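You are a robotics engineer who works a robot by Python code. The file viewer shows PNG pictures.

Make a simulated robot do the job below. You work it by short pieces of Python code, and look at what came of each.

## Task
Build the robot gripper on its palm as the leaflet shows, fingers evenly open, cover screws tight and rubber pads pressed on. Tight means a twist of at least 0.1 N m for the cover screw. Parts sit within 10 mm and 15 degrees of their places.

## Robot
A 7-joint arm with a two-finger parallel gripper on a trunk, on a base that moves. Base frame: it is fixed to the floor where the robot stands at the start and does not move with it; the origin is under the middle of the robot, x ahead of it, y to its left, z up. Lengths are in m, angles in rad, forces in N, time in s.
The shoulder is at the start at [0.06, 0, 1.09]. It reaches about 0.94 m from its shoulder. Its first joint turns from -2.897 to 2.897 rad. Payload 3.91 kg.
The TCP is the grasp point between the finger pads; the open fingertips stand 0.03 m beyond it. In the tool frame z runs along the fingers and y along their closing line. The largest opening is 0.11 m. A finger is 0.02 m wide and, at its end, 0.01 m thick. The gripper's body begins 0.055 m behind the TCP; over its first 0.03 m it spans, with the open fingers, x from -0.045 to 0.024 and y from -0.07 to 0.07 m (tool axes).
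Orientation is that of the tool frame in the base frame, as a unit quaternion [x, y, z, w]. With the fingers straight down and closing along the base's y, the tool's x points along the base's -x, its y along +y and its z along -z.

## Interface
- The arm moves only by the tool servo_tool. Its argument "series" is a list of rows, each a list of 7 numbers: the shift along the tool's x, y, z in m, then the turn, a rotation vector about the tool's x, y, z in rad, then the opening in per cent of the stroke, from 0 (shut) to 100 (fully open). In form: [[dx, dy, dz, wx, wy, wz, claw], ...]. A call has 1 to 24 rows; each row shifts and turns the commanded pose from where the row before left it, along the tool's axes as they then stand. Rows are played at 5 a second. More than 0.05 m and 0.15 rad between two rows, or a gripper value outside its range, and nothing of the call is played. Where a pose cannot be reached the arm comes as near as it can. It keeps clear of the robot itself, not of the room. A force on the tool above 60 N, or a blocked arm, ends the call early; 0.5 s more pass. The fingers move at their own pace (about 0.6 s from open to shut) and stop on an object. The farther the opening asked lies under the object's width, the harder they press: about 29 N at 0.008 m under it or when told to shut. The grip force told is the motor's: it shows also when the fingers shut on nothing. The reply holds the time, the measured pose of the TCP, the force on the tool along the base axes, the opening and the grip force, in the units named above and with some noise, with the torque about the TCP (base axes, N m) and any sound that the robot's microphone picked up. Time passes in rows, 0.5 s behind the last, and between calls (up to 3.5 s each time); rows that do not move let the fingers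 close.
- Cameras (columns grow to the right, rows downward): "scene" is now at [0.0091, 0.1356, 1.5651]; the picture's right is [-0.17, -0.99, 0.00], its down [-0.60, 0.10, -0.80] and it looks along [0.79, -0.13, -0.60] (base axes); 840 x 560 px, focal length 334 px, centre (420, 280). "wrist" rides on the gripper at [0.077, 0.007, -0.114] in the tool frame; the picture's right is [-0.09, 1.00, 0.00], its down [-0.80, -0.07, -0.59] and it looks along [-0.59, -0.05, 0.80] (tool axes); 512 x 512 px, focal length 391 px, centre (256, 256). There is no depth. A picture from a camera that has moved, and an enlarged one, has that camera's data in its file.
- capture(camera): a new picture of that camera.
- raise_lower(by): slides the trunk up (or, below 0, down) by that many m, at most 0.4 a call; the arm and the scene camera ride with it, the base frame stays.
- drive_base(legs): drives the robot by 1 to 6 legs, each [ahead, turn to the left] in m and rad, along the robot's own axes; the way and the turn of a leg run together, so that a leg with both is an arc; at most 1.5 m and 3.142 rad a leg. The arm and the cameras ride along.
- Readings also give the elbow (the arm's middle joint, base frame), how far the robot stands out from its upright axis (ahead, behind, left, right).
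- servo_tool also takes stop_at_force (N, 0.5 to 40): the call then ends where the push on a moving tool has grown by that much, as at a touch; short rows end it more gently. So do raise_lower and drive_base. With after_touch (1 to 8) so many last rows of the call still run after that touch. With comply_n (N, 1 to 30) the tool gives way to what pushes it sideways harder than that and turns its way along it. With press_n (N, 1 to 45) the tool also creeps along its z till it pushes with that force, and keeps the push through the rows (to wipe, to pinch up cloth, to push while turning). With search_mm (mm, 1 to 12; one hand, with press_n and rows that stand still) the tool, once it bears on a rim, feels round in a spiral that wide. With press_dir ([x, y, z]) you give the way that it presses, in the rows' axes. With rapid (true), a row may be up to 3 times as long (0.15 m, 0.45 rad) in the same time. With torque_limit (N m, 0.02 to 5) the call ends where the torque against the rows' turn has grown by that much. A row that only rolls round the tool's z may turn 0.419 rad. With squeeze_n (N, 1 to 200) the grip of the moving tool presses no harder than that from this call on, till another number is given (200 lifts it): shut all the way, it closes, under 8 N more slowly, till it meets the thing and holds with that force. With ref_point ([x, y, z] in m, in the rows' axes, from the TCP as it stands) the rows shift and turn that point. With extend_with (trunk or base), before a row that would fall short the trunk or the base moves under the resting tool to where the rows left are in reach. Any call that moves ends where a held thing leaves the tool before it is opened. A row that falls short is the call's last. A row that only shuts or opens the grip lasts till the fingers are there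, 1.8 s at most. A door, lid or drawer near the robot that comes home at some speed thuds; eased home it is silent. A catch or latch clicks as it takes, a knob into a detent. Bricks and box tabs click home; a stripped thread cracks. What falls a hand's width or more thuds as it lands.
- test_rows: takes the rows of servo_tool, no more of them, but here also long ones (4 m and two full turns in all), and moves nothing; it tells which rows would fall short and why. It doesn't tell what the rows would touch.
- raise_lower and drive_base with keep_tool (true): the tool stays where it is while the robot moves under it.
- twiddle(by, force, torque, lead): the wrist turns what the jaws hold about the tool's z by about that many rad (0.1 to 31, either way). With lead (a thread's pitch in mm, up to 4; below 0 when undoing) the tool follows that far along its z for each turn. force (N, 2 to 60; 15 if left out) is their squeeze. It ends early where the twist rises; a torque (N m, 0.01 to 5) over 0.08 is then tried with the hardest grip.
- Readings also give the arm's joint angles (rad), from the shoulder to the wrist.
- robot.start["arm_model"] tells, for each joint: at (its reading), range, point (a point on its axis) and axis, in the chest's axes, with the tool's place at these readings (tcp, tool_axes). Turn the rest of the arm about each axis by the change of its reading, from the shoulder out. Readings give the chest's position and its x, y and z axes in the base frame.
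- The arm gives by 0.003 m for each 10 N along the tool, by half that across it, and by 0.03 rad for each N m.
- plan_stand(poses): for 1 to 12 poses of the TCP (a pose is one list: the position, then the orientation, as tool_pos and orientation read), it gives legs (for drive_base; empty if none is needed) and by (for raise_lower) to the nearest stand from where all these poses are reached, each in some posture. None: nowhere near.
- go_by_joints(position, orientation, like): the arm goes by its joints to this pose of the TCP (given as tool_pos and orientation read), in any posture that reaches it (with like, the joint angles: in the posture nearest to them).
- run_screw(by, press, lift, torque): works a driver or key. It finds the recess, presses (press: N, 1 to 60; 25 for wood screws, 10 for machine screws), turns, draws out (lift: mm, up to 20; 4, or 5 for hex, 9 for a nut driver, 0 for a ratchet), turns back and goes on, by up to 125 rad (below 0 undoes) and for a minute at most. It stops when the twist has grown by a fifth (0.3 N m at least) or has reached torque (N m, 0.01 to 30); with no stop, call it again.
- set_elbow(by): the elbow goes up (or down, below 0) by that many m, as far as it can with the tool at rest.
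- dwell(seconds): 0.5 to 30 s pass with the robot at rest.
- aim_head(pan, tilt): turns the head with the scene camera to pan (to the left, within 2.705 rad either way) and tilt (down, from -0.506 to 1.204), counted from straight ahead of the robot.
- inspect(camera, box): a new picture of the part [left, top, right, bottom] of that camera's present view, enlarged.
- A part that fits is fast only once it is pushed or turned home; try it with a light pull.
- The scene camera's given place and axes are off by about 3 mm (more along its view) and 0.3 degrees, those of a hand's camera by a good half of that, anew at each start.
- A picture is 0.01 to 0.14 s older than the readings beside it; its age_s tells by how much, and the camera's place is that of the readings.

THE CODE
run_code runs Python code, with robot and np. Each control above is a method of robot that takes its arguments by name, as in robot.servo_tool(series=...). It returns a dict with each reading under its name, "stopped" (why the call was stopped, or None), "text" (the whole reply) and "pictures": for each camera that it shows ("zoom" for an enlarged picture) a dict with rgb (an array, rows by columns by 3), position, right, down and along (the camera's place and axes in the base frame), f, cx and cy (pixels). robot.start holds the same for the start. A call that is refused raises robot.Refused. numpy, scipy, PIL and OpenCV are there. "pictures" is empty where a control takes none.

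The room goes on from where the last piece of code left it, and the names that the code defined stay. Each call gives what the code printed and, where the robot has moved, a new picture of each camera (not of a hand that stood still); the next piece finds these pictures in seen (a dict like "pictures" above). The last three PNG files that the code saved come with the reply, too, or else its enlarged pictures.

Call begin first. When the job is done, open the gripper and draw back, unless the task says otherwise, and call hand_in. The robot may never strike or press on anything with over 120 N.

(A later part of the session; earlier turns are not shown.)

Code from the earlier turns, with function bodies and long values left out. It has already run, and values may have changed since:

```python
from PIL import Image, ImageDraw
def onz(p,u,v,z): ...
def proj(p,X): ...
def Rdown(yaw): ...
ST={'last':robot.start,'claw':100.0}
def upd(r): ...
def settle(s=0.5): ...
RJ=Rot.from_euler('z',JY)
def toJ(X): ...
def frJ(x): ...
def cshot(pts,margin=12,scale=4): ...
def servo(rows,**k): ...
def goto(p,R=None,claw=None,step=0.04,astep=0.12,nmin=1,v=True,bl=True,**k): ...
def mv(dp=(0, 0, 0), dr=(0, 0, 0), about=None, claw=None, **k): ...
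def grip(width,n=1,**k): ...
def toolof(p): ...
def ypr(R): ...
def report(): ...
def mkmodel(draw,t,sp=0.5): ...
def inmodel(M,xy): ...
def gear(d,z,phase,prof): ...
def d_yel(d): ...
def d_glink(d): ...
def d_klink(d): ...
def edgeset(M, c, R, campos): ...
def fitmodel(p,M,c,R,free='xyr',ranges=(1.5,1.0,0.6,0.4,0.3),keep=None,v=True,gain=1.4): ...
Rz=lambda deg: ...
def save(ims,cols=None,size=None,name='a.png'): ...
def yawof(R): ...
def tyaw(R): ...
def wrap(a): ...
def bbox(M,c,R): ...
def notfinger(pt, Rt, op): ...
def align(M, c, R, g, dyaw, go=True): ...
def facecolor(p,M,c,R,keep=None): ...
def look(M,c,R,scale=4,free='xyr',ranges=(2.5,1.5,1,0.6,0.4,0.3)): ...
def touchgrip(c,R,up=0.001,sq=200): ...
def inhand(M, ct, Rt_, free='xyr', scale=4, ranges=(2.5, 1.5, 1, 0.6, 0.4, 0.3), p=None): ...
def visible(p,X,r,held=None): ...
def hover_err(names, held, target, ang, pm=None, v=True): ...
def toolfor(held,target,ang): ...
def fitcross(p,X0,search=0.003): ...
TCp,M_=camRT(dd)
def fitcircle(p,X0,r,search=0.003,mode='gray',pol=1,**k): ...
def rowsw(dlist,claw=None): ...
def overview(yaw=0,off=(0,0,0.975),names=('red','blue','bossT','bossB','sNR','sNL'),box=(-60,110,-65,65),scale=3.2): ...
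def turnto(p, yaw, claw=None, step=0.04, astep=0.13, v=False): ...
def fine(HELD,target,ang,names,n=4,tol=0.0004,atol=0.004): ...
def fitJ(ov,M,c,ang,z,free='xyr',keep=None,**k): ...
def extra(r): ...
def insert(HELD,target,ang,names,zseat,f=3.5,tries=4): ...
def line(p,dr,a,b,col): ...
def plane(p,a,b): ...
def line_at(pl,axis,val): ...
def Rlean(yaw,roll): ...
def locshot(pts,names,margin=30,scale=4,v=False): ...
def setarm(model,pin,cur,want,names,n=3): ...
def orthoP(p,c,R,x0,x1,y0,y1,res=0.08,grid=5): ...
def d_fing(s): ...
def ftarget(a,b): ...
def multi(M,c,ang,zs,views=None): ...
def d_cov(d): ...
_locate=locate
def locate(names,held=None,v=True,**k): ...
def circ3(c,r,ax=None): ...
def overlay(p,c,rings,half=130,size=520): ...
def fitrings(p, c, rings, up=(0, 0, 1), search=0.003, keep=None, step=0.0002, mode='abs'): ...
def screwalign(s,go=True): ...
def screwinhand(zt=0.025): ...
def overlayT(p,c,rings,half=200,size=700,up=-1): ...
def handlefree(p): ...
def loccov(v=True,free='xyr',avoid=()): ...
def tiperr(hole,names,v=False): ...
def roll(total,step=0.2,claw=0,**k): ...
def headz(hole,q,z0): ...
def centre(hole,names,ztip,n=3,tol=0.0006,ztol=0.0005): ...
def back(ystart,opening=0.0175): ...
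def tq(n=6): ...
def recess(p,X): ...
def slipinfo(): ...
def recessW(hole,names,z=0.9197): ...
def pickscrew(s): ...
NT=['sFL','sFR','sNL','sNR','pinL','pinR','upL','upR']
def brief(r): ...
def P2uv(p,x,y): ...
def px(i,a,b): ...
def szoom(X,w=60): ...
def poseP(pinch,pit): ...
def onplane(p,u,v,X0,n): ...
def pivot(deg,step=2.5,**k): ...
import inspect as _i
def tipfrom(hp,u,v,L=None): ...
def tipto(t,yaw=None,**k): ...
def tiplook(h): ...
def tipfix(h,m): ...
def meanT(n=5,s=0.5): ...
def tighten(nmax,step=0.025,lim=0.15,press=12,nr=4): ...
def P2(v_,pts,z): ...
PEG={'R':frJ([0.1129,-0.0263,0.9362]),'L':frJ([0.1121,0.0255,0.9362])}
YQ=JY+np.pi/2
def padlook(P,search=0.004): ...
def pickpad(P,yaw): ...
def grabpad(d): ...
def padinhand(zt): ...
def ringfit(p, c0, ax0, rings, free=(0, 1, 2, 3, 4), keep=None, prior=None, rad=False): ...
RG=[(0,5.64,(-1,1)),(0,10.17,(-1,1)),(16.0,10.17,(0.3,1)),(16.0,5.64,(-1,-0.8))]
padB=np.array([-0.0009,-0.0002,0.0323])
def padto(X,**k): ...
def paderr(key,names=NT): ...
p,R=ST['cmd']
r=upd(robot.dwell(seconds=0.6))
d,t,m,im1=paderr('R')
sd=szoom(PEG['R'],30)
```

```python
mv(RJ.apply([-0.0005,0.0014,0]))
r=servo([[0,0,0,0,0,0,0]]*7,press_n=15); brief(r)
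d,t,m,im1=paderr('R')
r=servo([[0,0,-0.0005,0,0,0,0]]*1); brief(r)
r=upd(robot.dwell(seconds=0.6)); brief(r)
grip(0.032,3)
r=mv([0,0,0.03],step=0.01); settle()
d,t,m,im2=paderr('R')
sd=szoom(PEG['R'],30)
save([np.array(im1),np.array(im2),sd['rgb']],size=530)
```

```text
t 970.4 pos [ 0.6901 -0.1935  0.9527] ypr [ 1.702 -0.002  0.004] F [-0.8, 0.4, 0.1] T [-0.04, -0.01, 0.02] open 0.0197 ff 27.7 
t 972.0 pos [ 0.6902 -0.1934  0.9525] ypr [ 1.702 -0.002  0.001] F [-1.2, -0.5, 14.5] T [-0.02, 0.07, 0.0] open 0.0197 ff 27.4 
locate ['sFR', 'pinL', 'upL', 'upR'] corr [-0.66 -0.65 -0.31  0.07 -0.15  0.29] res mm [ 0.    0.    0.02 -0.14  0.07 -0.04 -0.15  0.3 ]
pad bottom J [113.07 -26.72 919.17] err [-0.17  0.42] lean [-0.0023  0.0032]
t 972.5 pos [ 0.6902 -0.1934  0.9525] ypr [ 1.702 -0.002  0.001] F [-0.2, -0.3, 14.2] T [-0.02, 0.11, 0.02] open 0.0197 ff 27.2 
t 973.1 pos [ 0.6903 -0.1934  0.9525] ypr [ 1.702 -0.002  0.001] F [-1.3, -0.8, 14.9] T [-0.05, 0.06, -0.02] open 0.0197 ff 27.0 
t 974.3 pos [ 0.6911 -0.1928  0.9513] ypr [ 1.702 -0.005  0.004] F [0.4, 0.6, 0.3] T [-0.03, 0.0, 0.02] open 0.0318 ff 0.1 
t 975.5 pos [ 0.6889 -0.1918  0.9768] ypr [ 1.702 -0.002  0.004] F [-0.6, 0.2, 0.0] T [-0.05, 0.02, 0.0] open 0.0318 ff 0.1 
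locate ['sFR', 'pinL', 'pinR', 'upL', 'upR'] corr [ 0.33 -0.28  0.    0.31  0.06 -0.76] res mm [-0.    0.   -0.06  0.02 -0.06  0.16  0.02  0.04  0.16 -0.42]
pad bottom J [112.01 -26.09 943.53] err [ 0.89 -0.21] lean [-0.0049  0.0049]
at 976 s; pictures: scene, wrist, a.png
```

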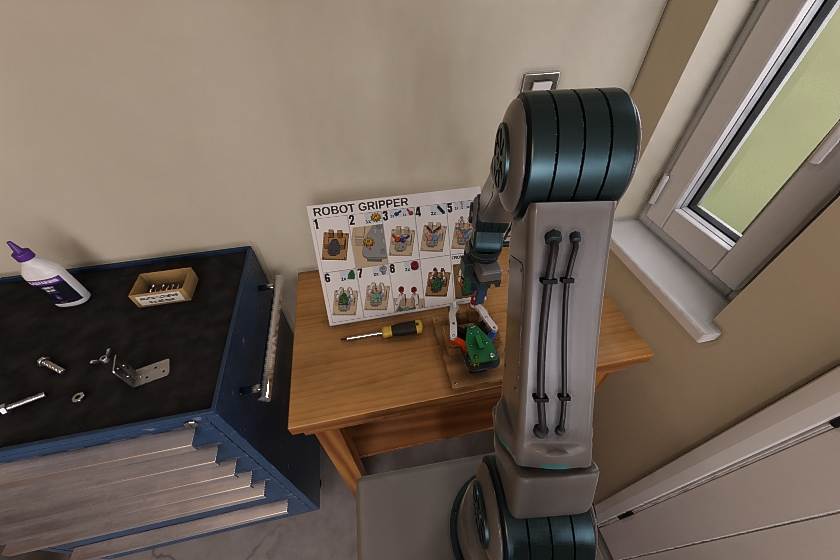

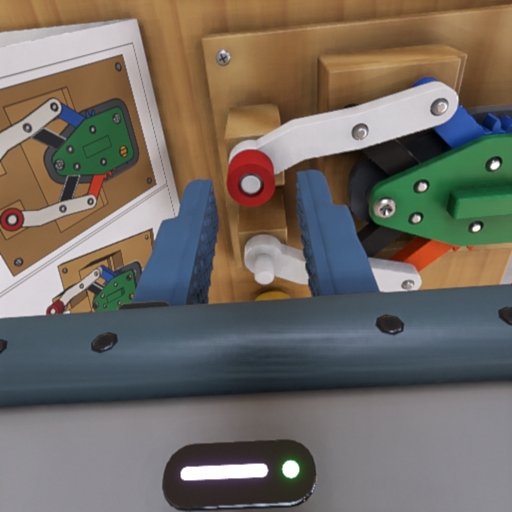

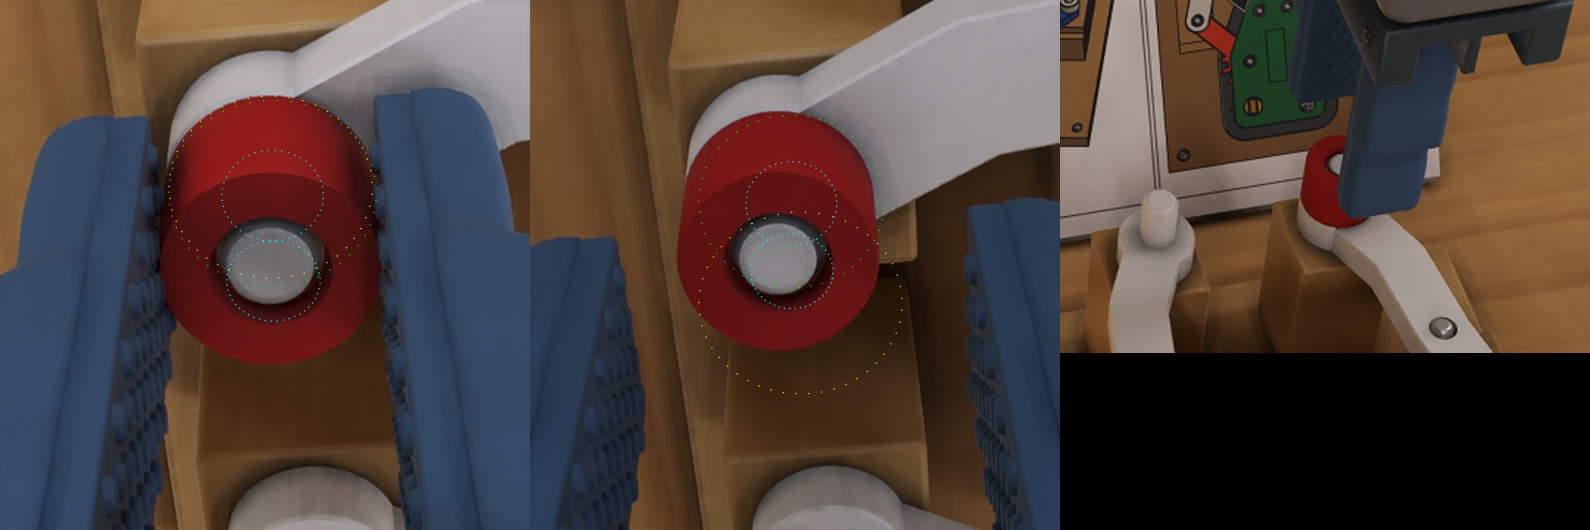

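```python
mv([0,0,0.02],v=False)
P2_=np.array([0.620,-0.392,0.8654])
turnto([P2_[0],P2_[1],0.995],YQ,claw=33)
goto([P2_[0],P2_[1],0.94],Rdown(YQ),claw=33,v=False); settle()
m=cshot([P2_],margin=60,scale=4)
rgb=m['rgb'].astype(float); mask=(rgb[...,0]>2.8*rgb[...,1])&(rgb[...,0]>60)
vv,uu=np.nonzero(mask); c0=onz(m,uu.mean(),vv.mean(),0.858); print(c0,mask.sum())
c0[2]=0.8654
c,d,ims=pickpad(c0,YQ)
save([np.array(i_) for i_ in ims])
```

```text
[ 0.6225 -0.3928  0.858 ] 21253
pad [ 0.6233 -0.3932  0.8654] score 0.069 d [-0.4   0.32 -0.  ]
pad [ 0.624  -0.3929  0.8654] score 0.069 d [ 0.55 -0.29 -0.  ]
at 983 s; pictures: scene, wrist, a.png
```

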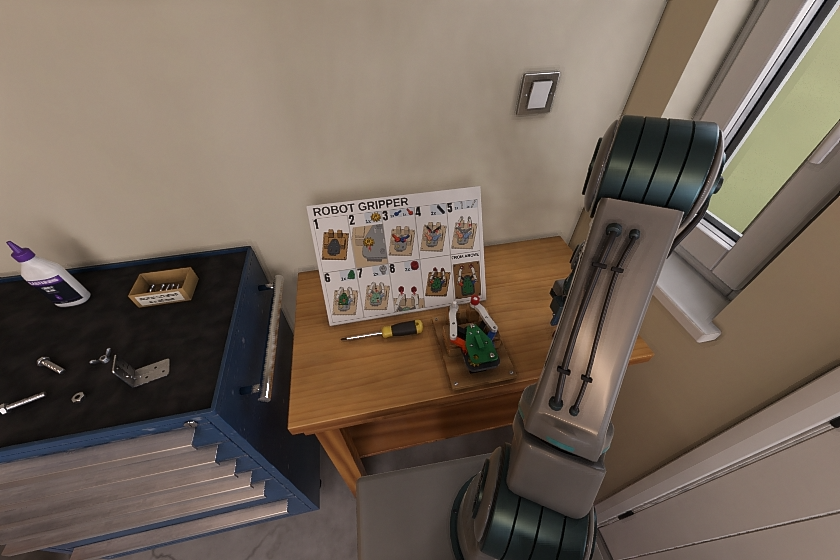

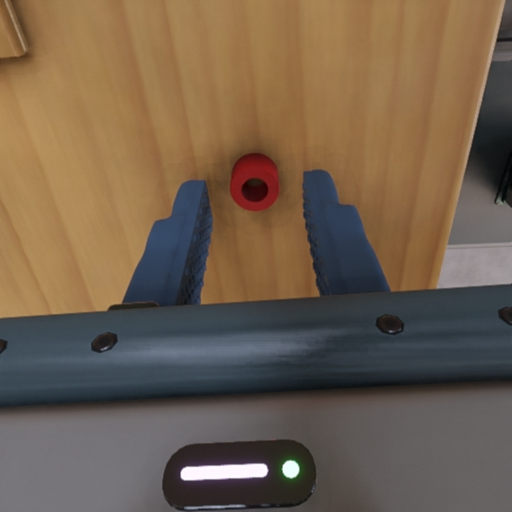

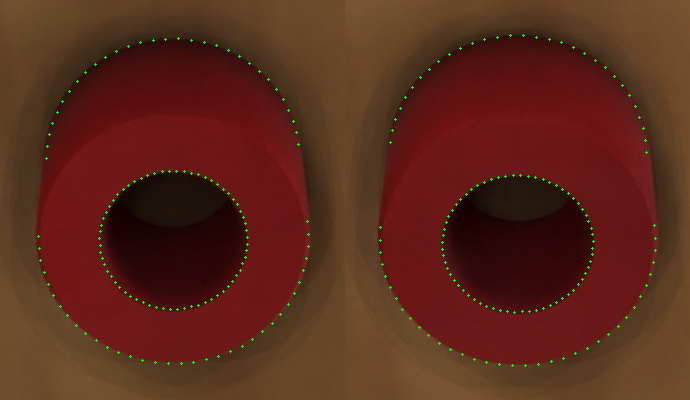

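```python
zg=grabpad(d)
cT,im,hp=padinhand(zg-0.866)
c,ax,x,e,imh=ringfit(hp,cT,[0,0,1],RG,keep=lambda P:np.abs(P[:,1])<0.009); print((c*1000).round(2),ax,x.round(3),e)
# same depth bias as for the first pad (+1.06 mm along the line of sight)
los=(c-TCp)/(c-TCp)[2]; top=c+los*0.00106; padB=top+ax*0.016; print('padB',(padB*1000).round(2))
p,R=ST['cmd']; goto([p[0],p[1],1.005],v=False)
padto(PEG['L']+[0,0,0.035]); settle()
d,t,m,im1=paderr('L')
save([np.array(imh),np.array(im1)],size=800)
```

```text
t 983.9 pos [ 0.6223 -0.3943  0.8827] ypr [ 1.7    0.007 -0.001] F [0.3, -0.2, -0.2] T [-0.02, -0.01, -0.03] open 0.0366 ff 0.1 
t 986.0 pos [ 0.6224 -0.3942  0.8825] ypr [ 1.7    0.007 -0.001] F [-0.4, 0.2, 1.2] T [0.0, 0.02, 0.0] open 0.0204 ff 5.5 
t 986.7 pos [ 0.6225 -0.3942  0.8823] ypr [ 1.7    0.007 -0.001] F [-0.5, 0.7, 0.0] T [-0.06, 0.04, -0.02] open 0.0196 ff 27.1 
t 987.6 pos [ 0.623  -0.395   0.9121] ypr [1.7   0.007 0.002] F [-0.8, -0.3, -0.8] T [0.0, -0.01, -0.05] open 0.0196 ff 27.1 
pad top in tool [-1.13 -0.22 16.3 ] score 0.070
[-0.89 -0.13 15.95] [-0.0102 -0.0037  0.9999] [ 0.238  0.092 -0.345 -0.01   0.003] 0.6931889311866849
padB [-1.67 -0.25 33.01]
t 990.9 pos [ 0.684  -0.1414  1.0044] ypr [1.702 0.    0.   ] F [-1.3, -0.3, -0.3] T [0.0, -0.03, 0.01] open 0.0196 ff 27.3 
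locate ['sFL', 'upL'] corr [ 0.56  0.01  0.63 -3.2   4.36 -7.07] res mm [ 0.04 -0.05 -0.19  0.31]
pad bottom J [113.6   25.75 972.  ] err [-1.5  -0.25] lean [-0.0056 -0.003 ]
at 991 s; pictures: scene, wrist, a.png
```

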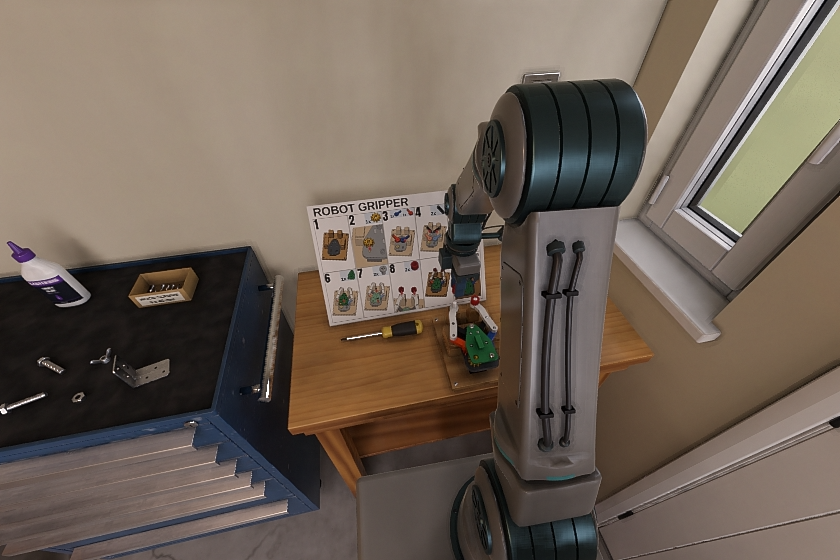

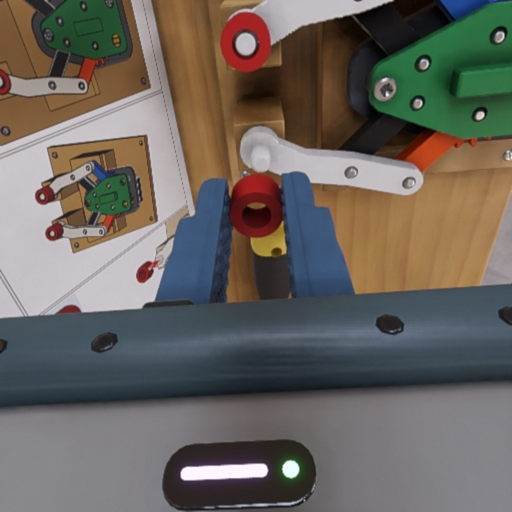

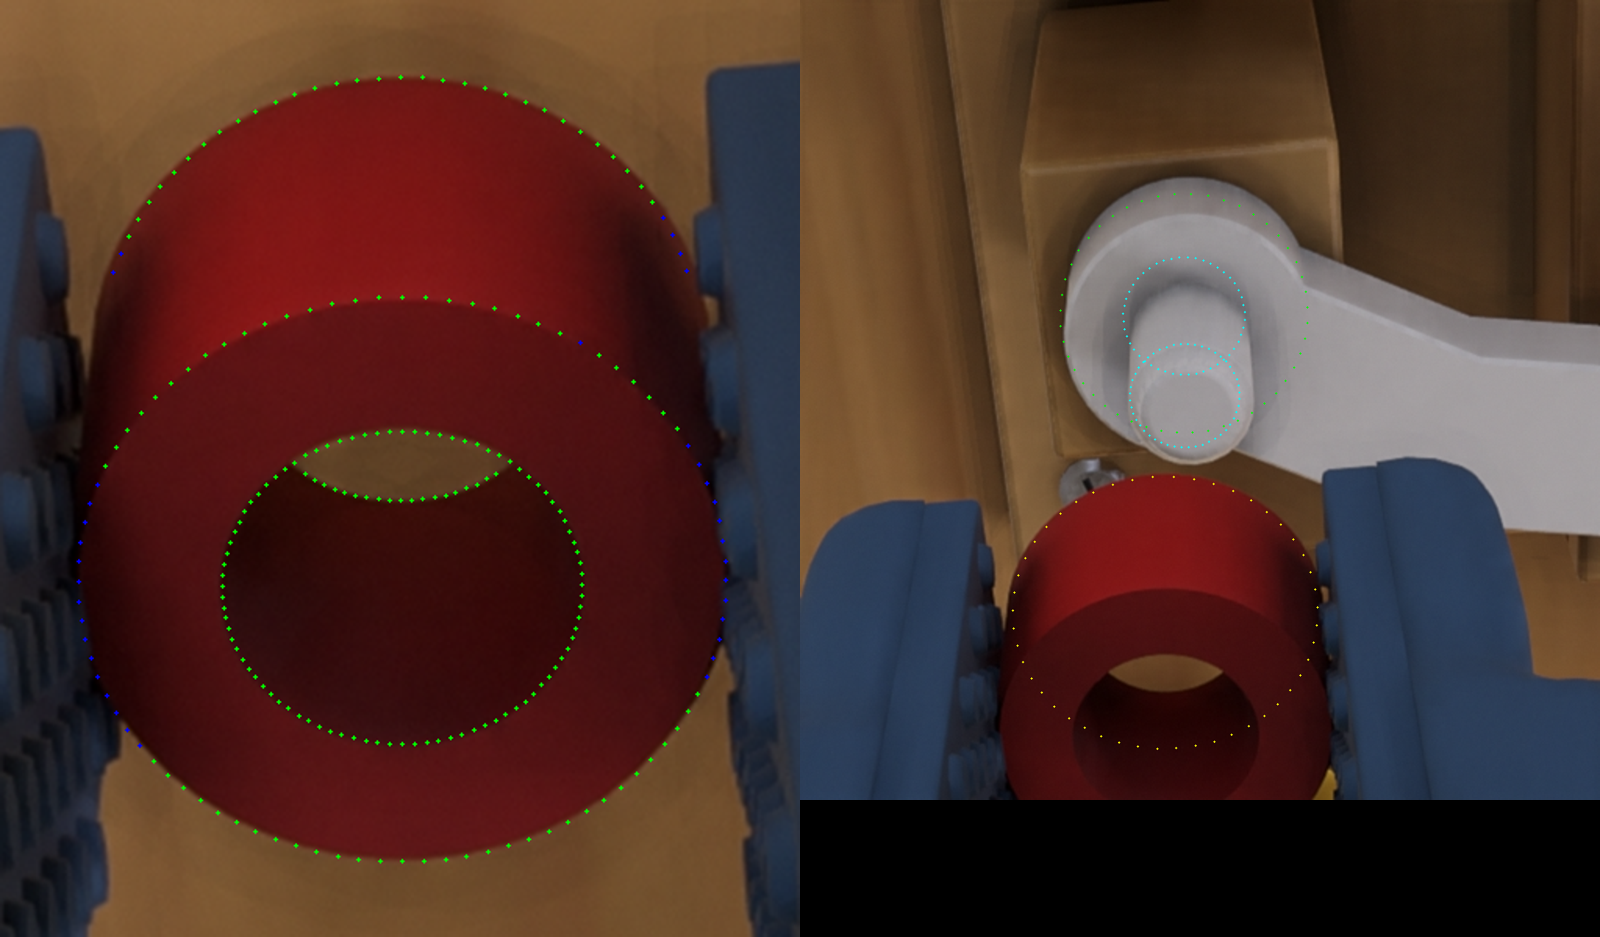

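```python
padB=np.array([-0.0014,-0.0002,0.0326])
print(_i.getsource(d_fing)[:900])
DISK=[(0,10.45,(0.15,1)),(6.0,10.45,(0.5,1))]
def diskerr(key,X0=None,full=False):
    X=(PEG[key] if X0 is None else X0)*[1,1,0]+[0,0,0.9197]
    m=cshot([X+[0,0,0.028],X],margin=30,scale=4)
    rings=[(0,10.45,'near',1.0),(-6,10.45,'near',1.0)]
    c,s_,im=fitrings(m,X,rings,search=0.003,keep=lambda _,P:(RJ.inv().apply(P-X)[:,0]>-0.005))
    p_,R_=toolof(m); t=p_+R_.apply(padB); d=(c-t)*[1,1,0]
    im=Image.fromarray(m['rgb']).resize((m['rgb'].shape[1]*2,m['rgb'].shape[0]*2),Image.BICUBIC); dr=ImageDraw.Draw(im)
    th=np.linspace(0,2*np.pi,48,endpoint=False); U=np.c_[np.cos(th),np.sin(th),0*th]
    for C,r_,col in ((c+[0,0,0.0160],0.0043,'cyan'),(c,0.0051,'cyan'),(c,0.01045,'lime'),(c-[0,0,0.006],0.01045,'lime'),(t,0.0102,'yellow')):
        for u,v in proj(m,C+U*r_)*2: dr.ellipse([u-1,v-1,u+1,v+1],fill=col)
    print('disk J',(toJ(c)*1000).round(2),'score %.3f'%s_,'pad z %.1f'%(t[2]*1000),'err',(RJ.inv().apply(d)*1000).round(2)[:2]); return d,t,m,im
d,t,m,im1=diskerr('L')
save([np.array(im1)])
```

```text
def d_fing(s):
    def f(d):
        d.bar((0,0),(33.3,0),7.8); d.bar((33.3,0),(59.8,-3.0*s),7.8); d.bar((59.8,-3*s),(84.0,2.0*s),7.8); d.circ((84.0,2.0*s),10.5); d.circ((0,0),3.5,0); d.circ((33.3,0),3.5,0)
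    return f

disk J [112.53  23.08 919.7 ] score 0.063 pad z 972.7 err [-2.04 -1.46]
at 991 s; pictures: a.png
```

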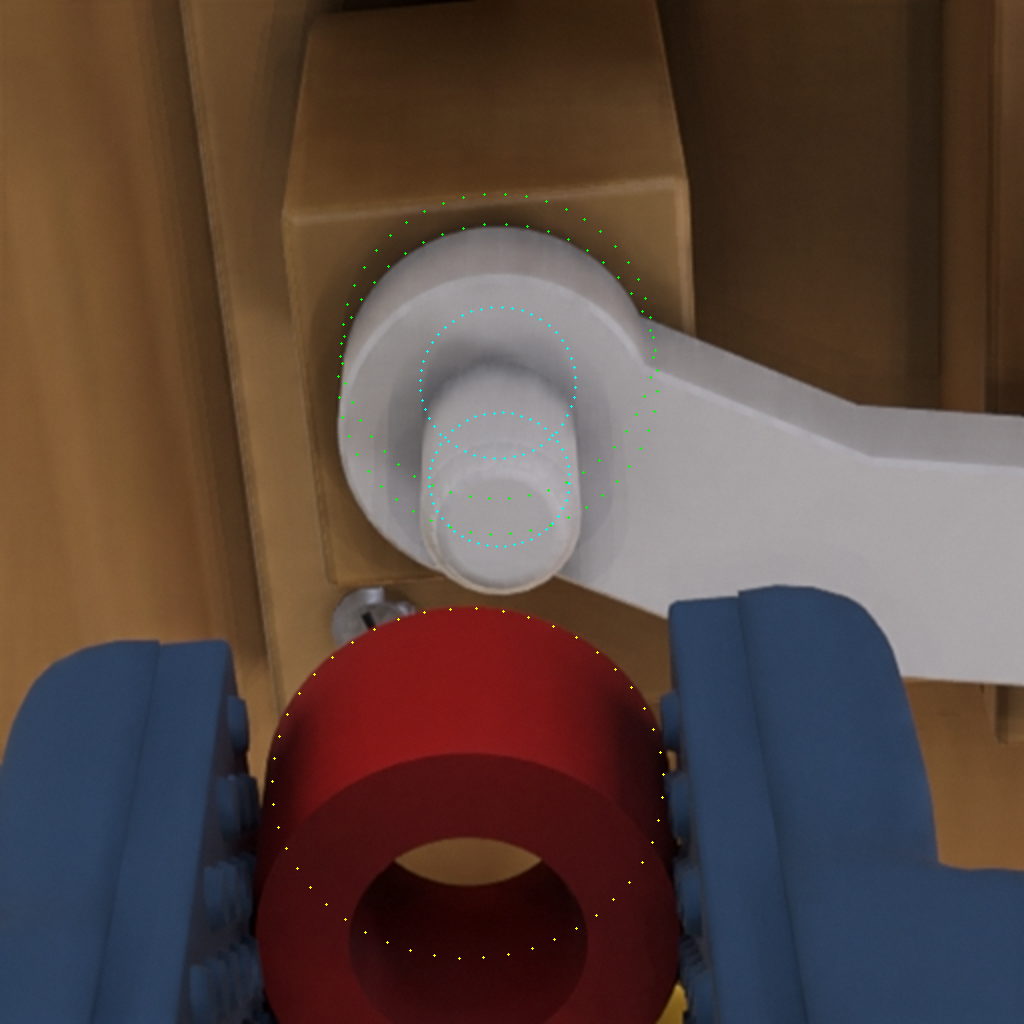

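```python
def diskerr(key,X0=None):
    X=(PEG[key] if X0 is None else X0)*[1,1,0]+[0,0,0.9197]
    m=cshot([X+[0,0,0.028],X],margin=30,scale=4)
    rings=[(0,10.4,'near',1.0),(-9.5,10.45,'near',1.0)]
    c,s_,im=fitrings(m,X,rings,search=0.0025,keep=lambda _,P:(RJ.inv().apply(P-X)[:,0]>-0.006))
    p_,R_=toolof(m); t=p_+R_.apply(padB); d=(c-t)*[1,1,0]
    im=Image.fromarray(m['rgb']).resize((m['rgb'].shape[1]*2,m['rgb'].shape[0]*2),Image.BICUBIC); dr=ImageDraw.Draw(im)
    th=np.linspace(0,2*np.pi,48,endpoint=False); U=np.c_[np.cos(th),np.sin(th),0*th]
    for C,r_,col in ((c+[0,0,0.0160],0.0043,'cyan'),(c,0.0051,'cyan'),(c,0.01045,'lime'),(c-[0,0,0.0095],0.01045,'lime'),(t,0.0102,'yellow')):
        for u,v in proj(m,C+U*r_)*2: dr.ellipse([u-1,v-1,u+1,v+1],fill=col)
    print('disk J',(toJ(c)*1000).round(2),'score %.3f'%s_,'pad z %.1f'%(t[2]*1000),'err',(RJ.inv().apply(d)*1000).round(2)[:2]); return d,t,m,im
d,t,m,im0=diskerr('L')
mv(d+[0,0,-0.032],step=0.012); settle()
for it in range(4):
    d,t,m,im1=diskerr('L')
    if np.linalg.norm(d)<0.0006: break
    mv(d,v=False); settle()
save([np.array(im0),np.array(im1)],size=800)
```

```text
disk J [112.83  26.17 919.7 ] score 0.067 pad z 972.7 err [-1.74  1.63]
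t 992.4 pos [ 0.682  -0.1415  0.9724] ypr [ 1.702 -0.001 -0.002] F [-0.2, -0.2, -0.2] T [0.02, -0.03, -0.05] open 0.0196 ff 27.2 
disk J [111.78  26.11 919.7 ] score 0.063 pad z 939.7 err [0.88 0.07]
disk J [112.26  25.16 919.7 ] score 0.064 pad z 939.2 err [-0.1   0.15]
at 994 s; pictures: scene, wrist, a.png
```

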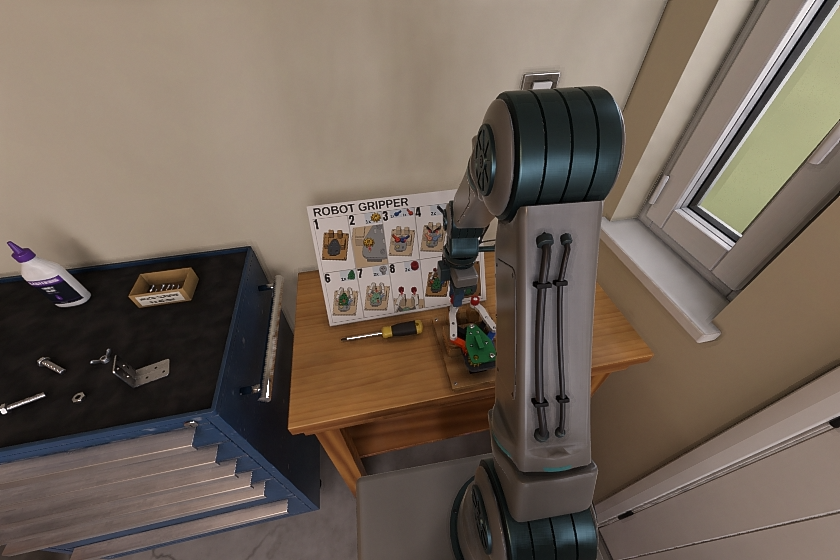

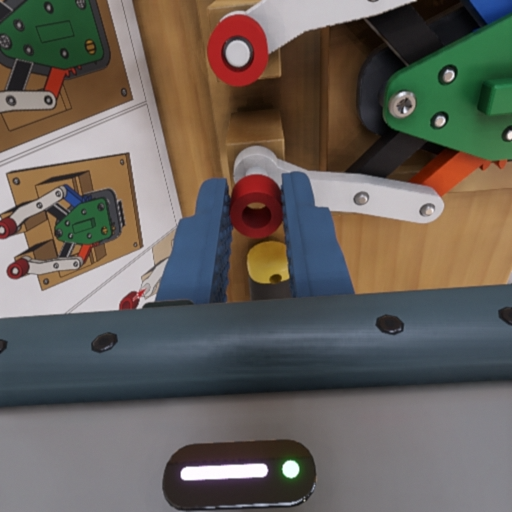

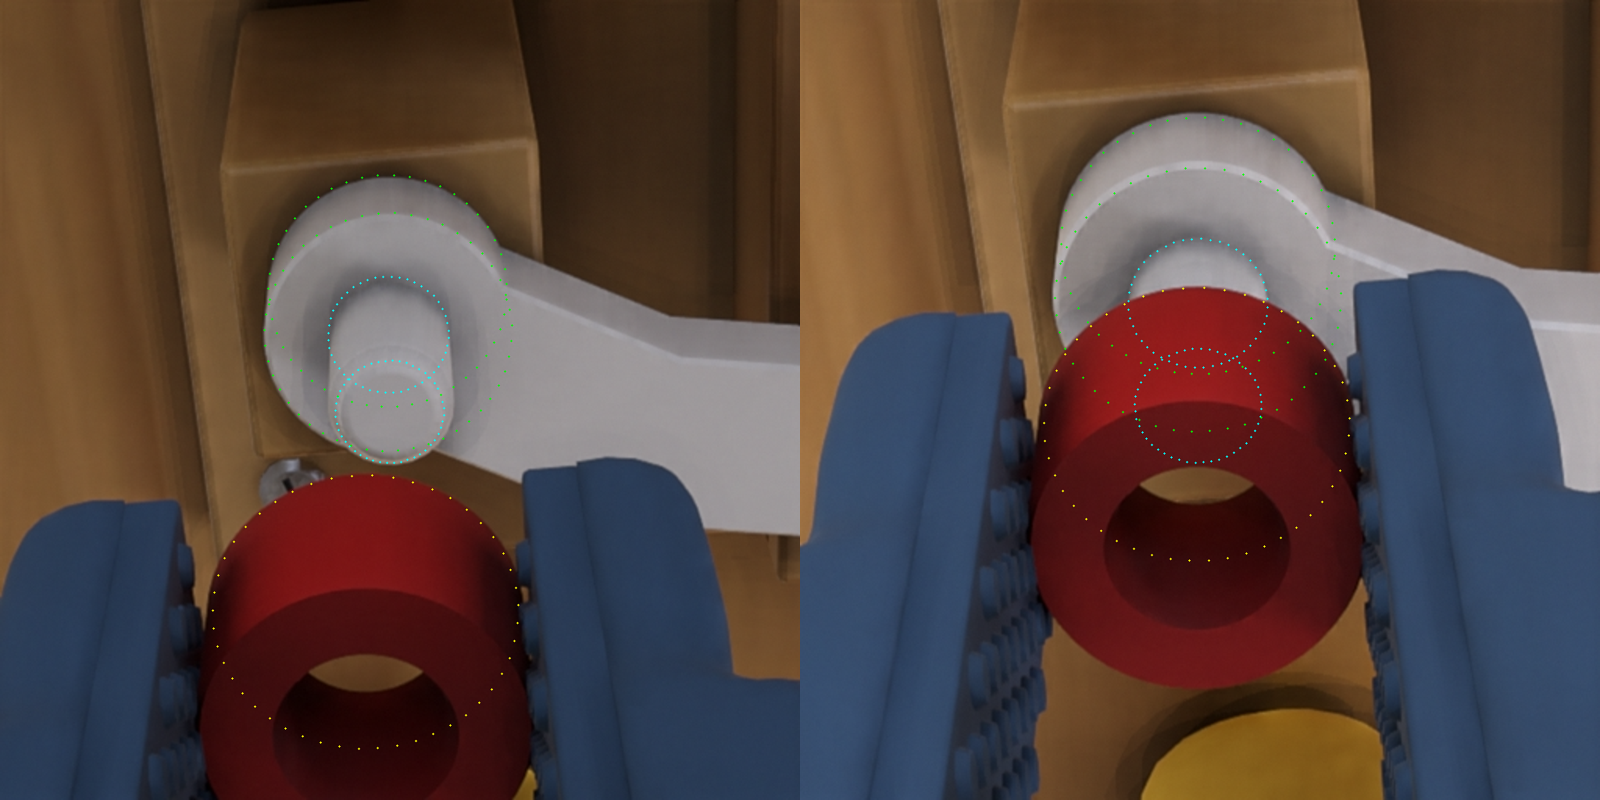

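```python
r=servo([[0,0,0.001,0,0,0,0]]*22,stop_at_force=5.0); brief(r)
r=upd(robot.dwell(seconds=0.6)); brief(r); extra(r)
d,t,m,im1=paderr('L',['pinL','pinR','upL','upR'])
sd=szoom(PEG['L'],30)
save([np.array(im1),sd['rgb']],size=800)
```

```text
>> ['heard: snap', 'stopped in row 22: the force on the tool chan']
t 998.8 pos [ 0.6811 -0.1397  0.9517] ypr [ 1.702 -0.003 -0.003] F [0.6, -0.3, 0.0] T [-0.02, -0.01, -0.01] open 0.0196 ff 26.9 STOP
t 999.4 pos [ 0.6811 -0.1397  0.9517] ypr [ 1.702 -0.003 -0.003] F [-0.5, -0.2, 0.0] T [-0.03, 0.02, -0.03] open 0.0196 ff 27.2 
locate ['upL', 'upR'] corr [-0.39 -0.67  0.42  0.42 -0.47 -0.11] res mm [-0.17  0.14  0.14 -0.12]
pad bottom J [111.07  26.95 919.7 ] err [ 1.03 -1.45] lean [-0.0035 -0.0003]
at 999 s; pictures: scene, wrist, a.png
```

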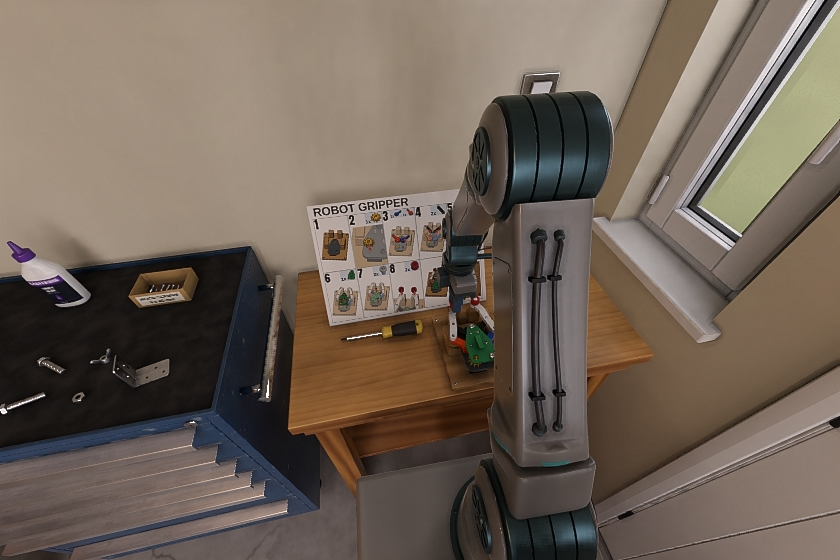

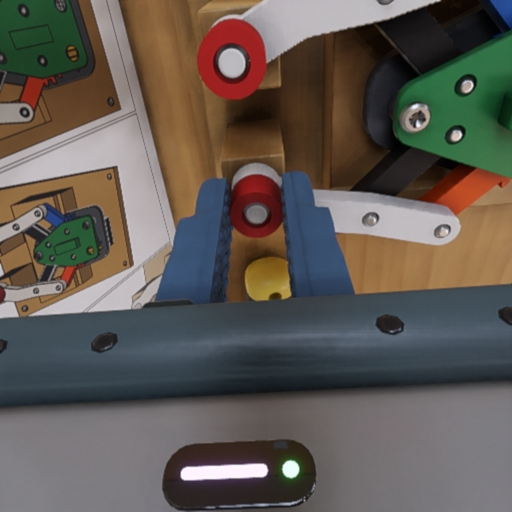

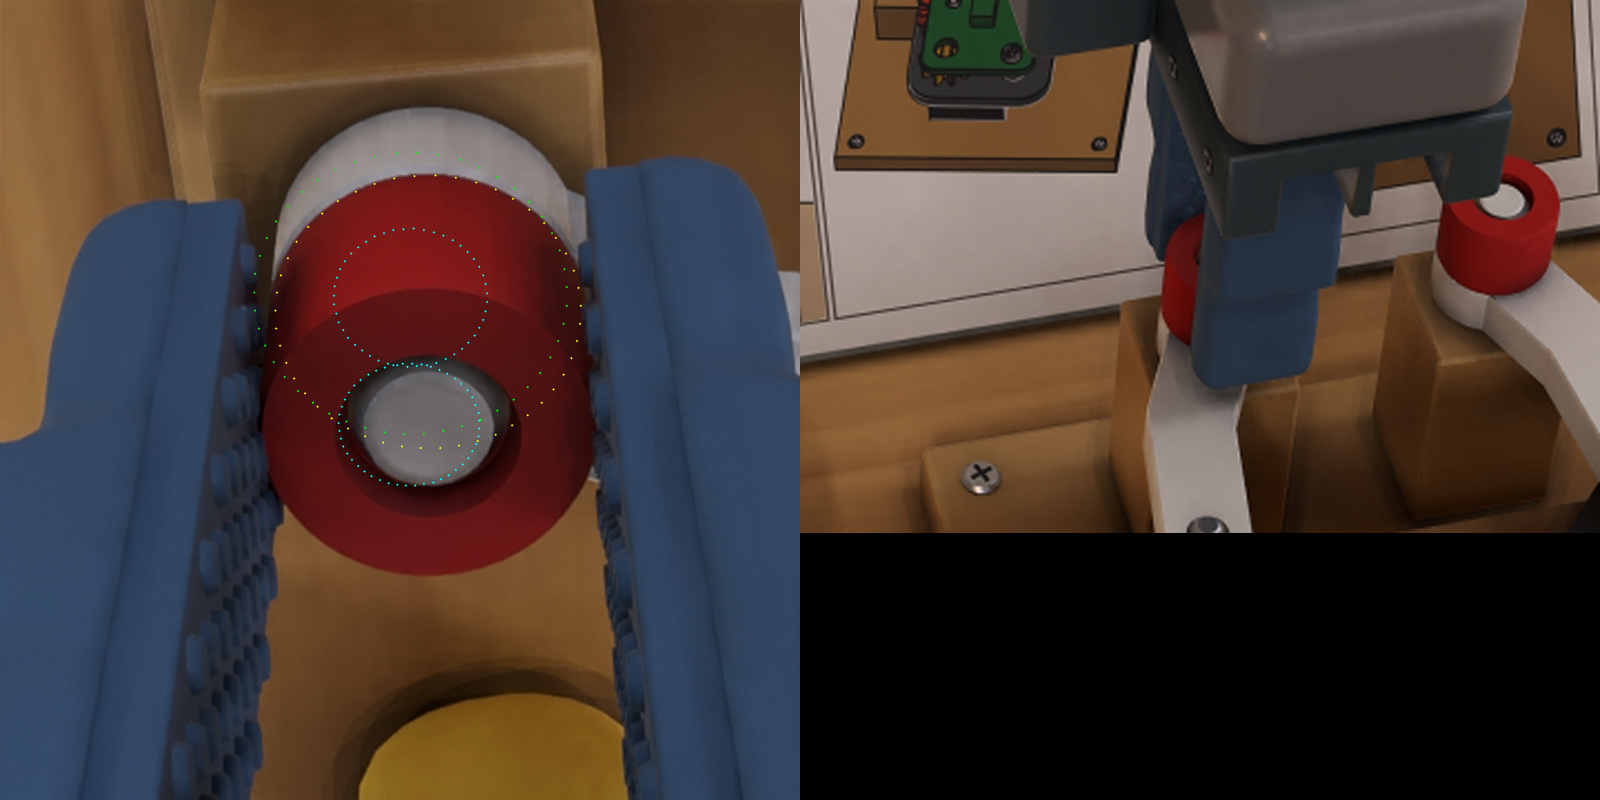

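```python
mv(RJ.apply([0.0018,-0.0003,0]))
r=servo([[0,0,0,0,0,0,0]]*7,press_n=15); brief(r)
for i in range(6):
    r=servo([[0,0,-0.001,0,0,0,0]]*1); brief(r)
    if r['wrist_force'][2]<4: break
grip(0.032,3)
r=mv([0,0,0.04],step=0.01)
OVF=overview(0,off=(0.10,0,1.04),names=NT,box=(-50,130,-65,65),scale=3.2)
print(OVF['rgb'].shape)
save([OVF['rgb']])
```

```text
t 999.9 pos [ 0.6834 -0.1407  0.9528] ypr [ 1.702 -0.001 -0.002] F [-0.1, -0.6, 0.1] T [0.03, 0.01, -0.01] open 0.0196 ff 27.9 
t 1001.4 pos [ 0.6836 -0.1408  0.9525] ypr [ 1.702 -0.003 -0.003] F [-1.6, 0.2, 13.5] T [0.02, 0.12, 0.03] open 0.0196 ff 27.3 
t 1001.8 pos [ 0.6837 -0.1408  0.9525] ypr [ 1.702 -0.003 -0.003] F [0.0, -0.5, 13.5] T [0.02, 0.1, 0.0] open 0.0196 ff 27.4 
t 1002.2 pos [ 0.6837 -0.1408  0.9525] ypr [ 1.702 -0.003 -0.003] F [-1.1, 0.6, 10.0] T [-0.03, 0.04, 0.04] open 0.0196 ff 27.4 
t 1002.6 pos [ 0.6838 -0.1408  0.9526] ypr [ 1.702 -0.003 -0.003] F [-0.6, 0.6, 6.3] T [-0.03, 0.06, 0.03] open 0.0196 ff 27.4 
t 1003.0 pos [ 0.6838 -0.1408  0.9526] ypr [ 1.702 -0.003 -0.003] F [-0.9, -0.1, 4.1] T [-0.07, 0.02, -0.04] open 0.0196 ff 27.2 
t 1003.4 pos [ 0.6838 -0.1407  0.9527] ypr [ 1.702  0.    -0.003] F [-0.5, -0.5, 2.4] T [-0.02, 0.01, -0.04] open 0.0196 ff 27.2 
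t 1004.4 pos [ 0.6836 -0.1394  0.9522] ypr [ 1.702  0.    -0.003] F [0.1, 0.6, -0.3] T [0.03, 0.06, 0.02] open 0.0318 ff 0.1 
t 1005.7 pos [ 0.6832 -0.1414  0.9923] ypr [ 1.702  0.    -0.003] F [-0.4, -0.1, 0.4] T [0.02, 0.01, -0.01] open 0.0318 ff 0.0 
locate ['sFL', 'sFR'] corr [-0.03  0.67  1.48 -1.08  0.2  -0.84] res mm [ 0.01  0.02 -0.02 -0.02]
(1024, 1536, 3)
at 1009 s; pictures: scene, wrist, a.png
```

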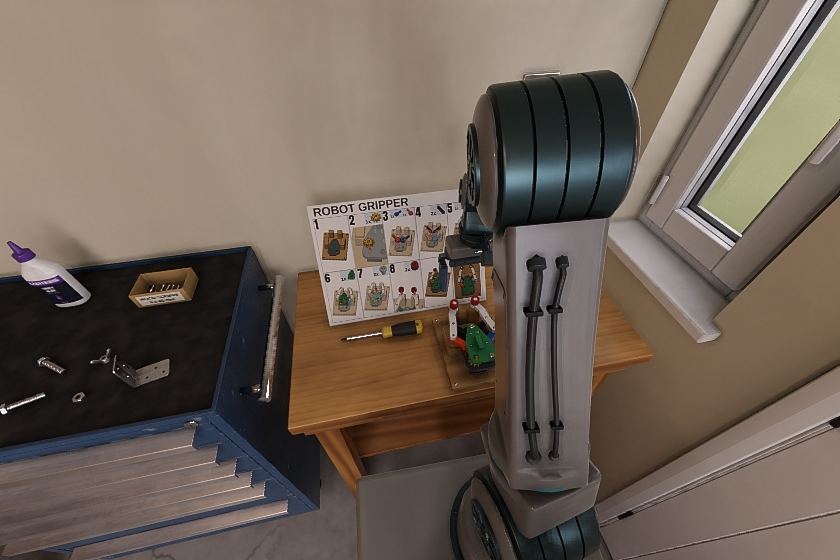

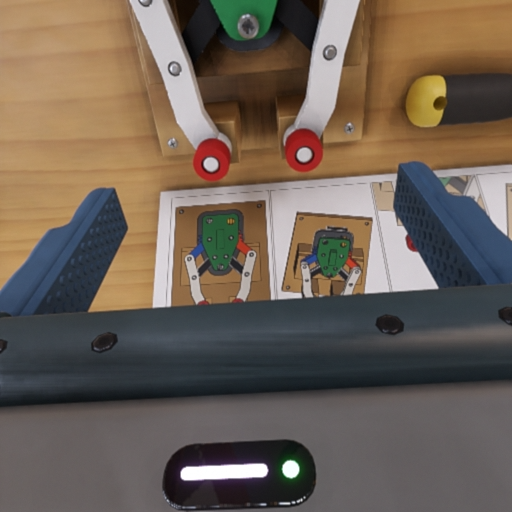

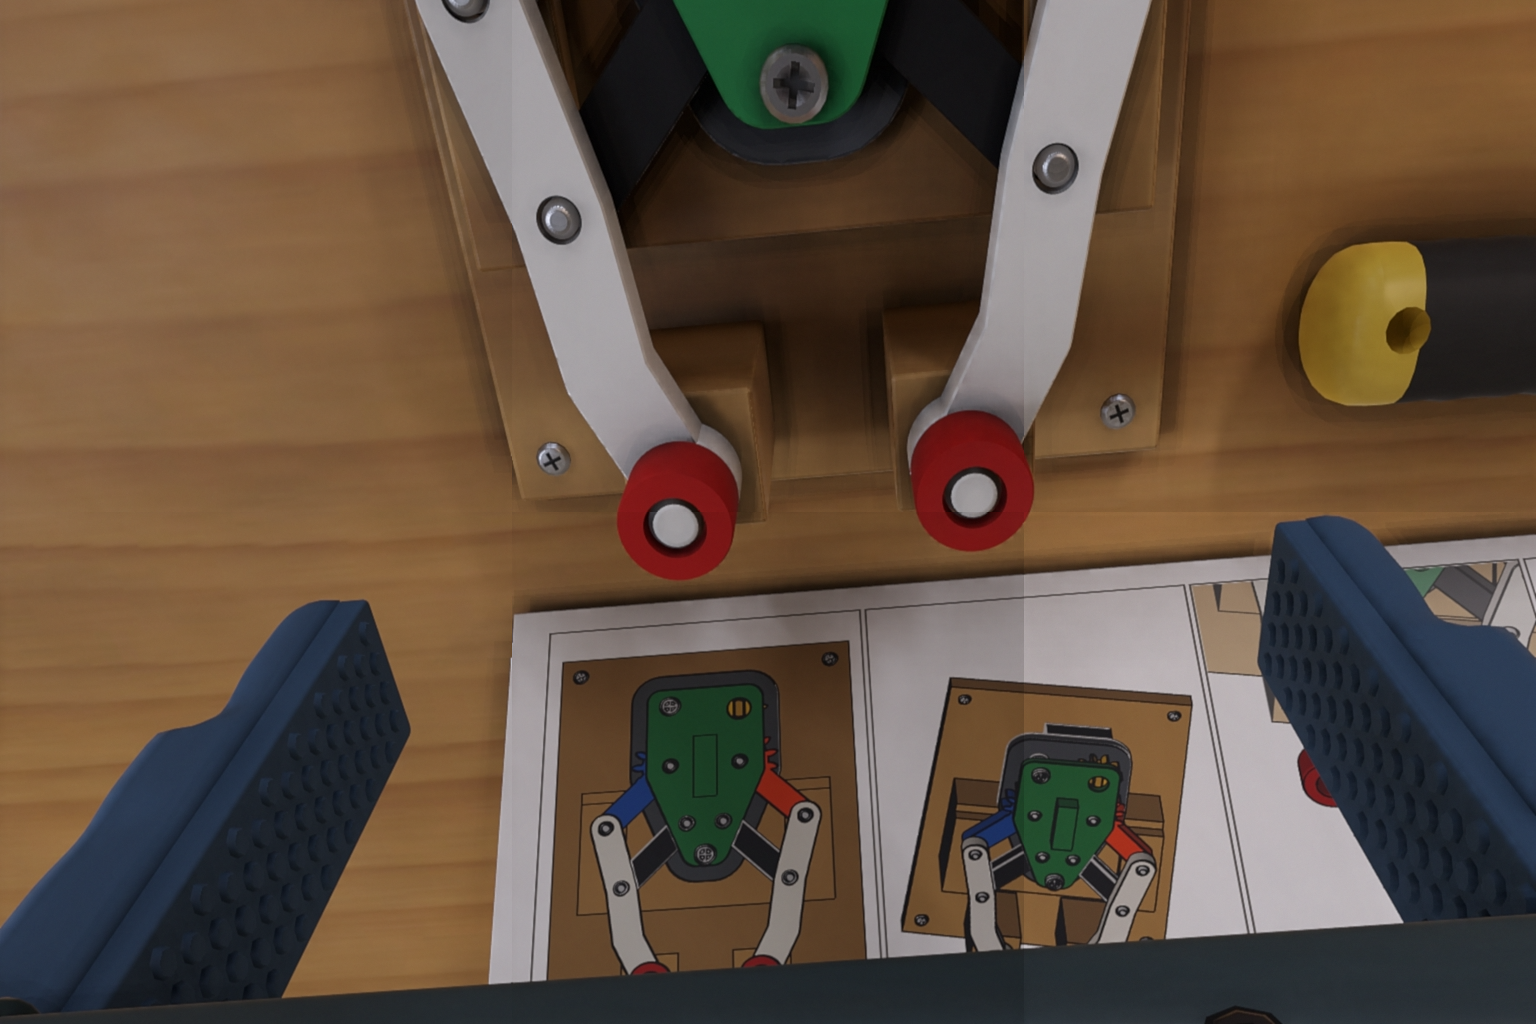

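```python
OVF=overview(0,off=(0.03,0,1.05),names=NT,box=(-45,125,-60,60),scale=3.2)
for k_ in 'RL':
    c,s_,im=fitrings(OVF,PEG[k_]*[1,1,0]+[0,0,0.9357],[(0,5.64,'all',1.0),(0,10.17,'far',1.0)],search=0.004,step=0.0003)
    print('pad',k_,(toJ(c)*1000).round(1),round(s_,3))
for nm,(u,v) in {'redpin':(32,50),'bluepin':(32.5,-50),'kL':(64.2,41.3),'kR':(64.7,-41.5)}.items():
    c,s_,im=fitrings(OVF,frJ([u/1000,v/1000,0.9197]),[(0,3.5,'all',1.0)],search=0.003,step=0.0002)
    j=toJ(c)*1000; print(nm,j.round(1),round(s_,3),'angle',round(np.degrees(np.arctan2(abs(j[1])-(17.7 if 'pin' in nm else 9.1),j[0]-(0 if 'pin' in nm else 32.2))),1))
save([np.ascontiguousarray(OVF['rgb'][::-1,::-1])])
```

```text
locate ['sFL', 'sFR', 'pinL', 'pinR', 'upL', 'upR'] corr [-0.4   0.07  1.28 -0.17 -1.49 -0.07] res mm [-0.    0.03 -0.   -0.    0.02 -0.01 -0.07 -0.01  0.05 -0.03 -0.   -0.02]
pad R [114.  -27.7 935.7] 0.07
pad L [113.   25.8 935.7] 0.07
redpin [ 32.6  50.1 919.7] 0.07 angle 44.9
bluepin [ 32.9 -49.  919.7] 0.07 angle 43.6
kL [ 64.8  41.4 919.7] 0.07 angle 44.7
kR [ 65.4 -41.2 919.7] 0.07 angle 44.0
at 1011 s; pictures: scene, wrist, a.png
```

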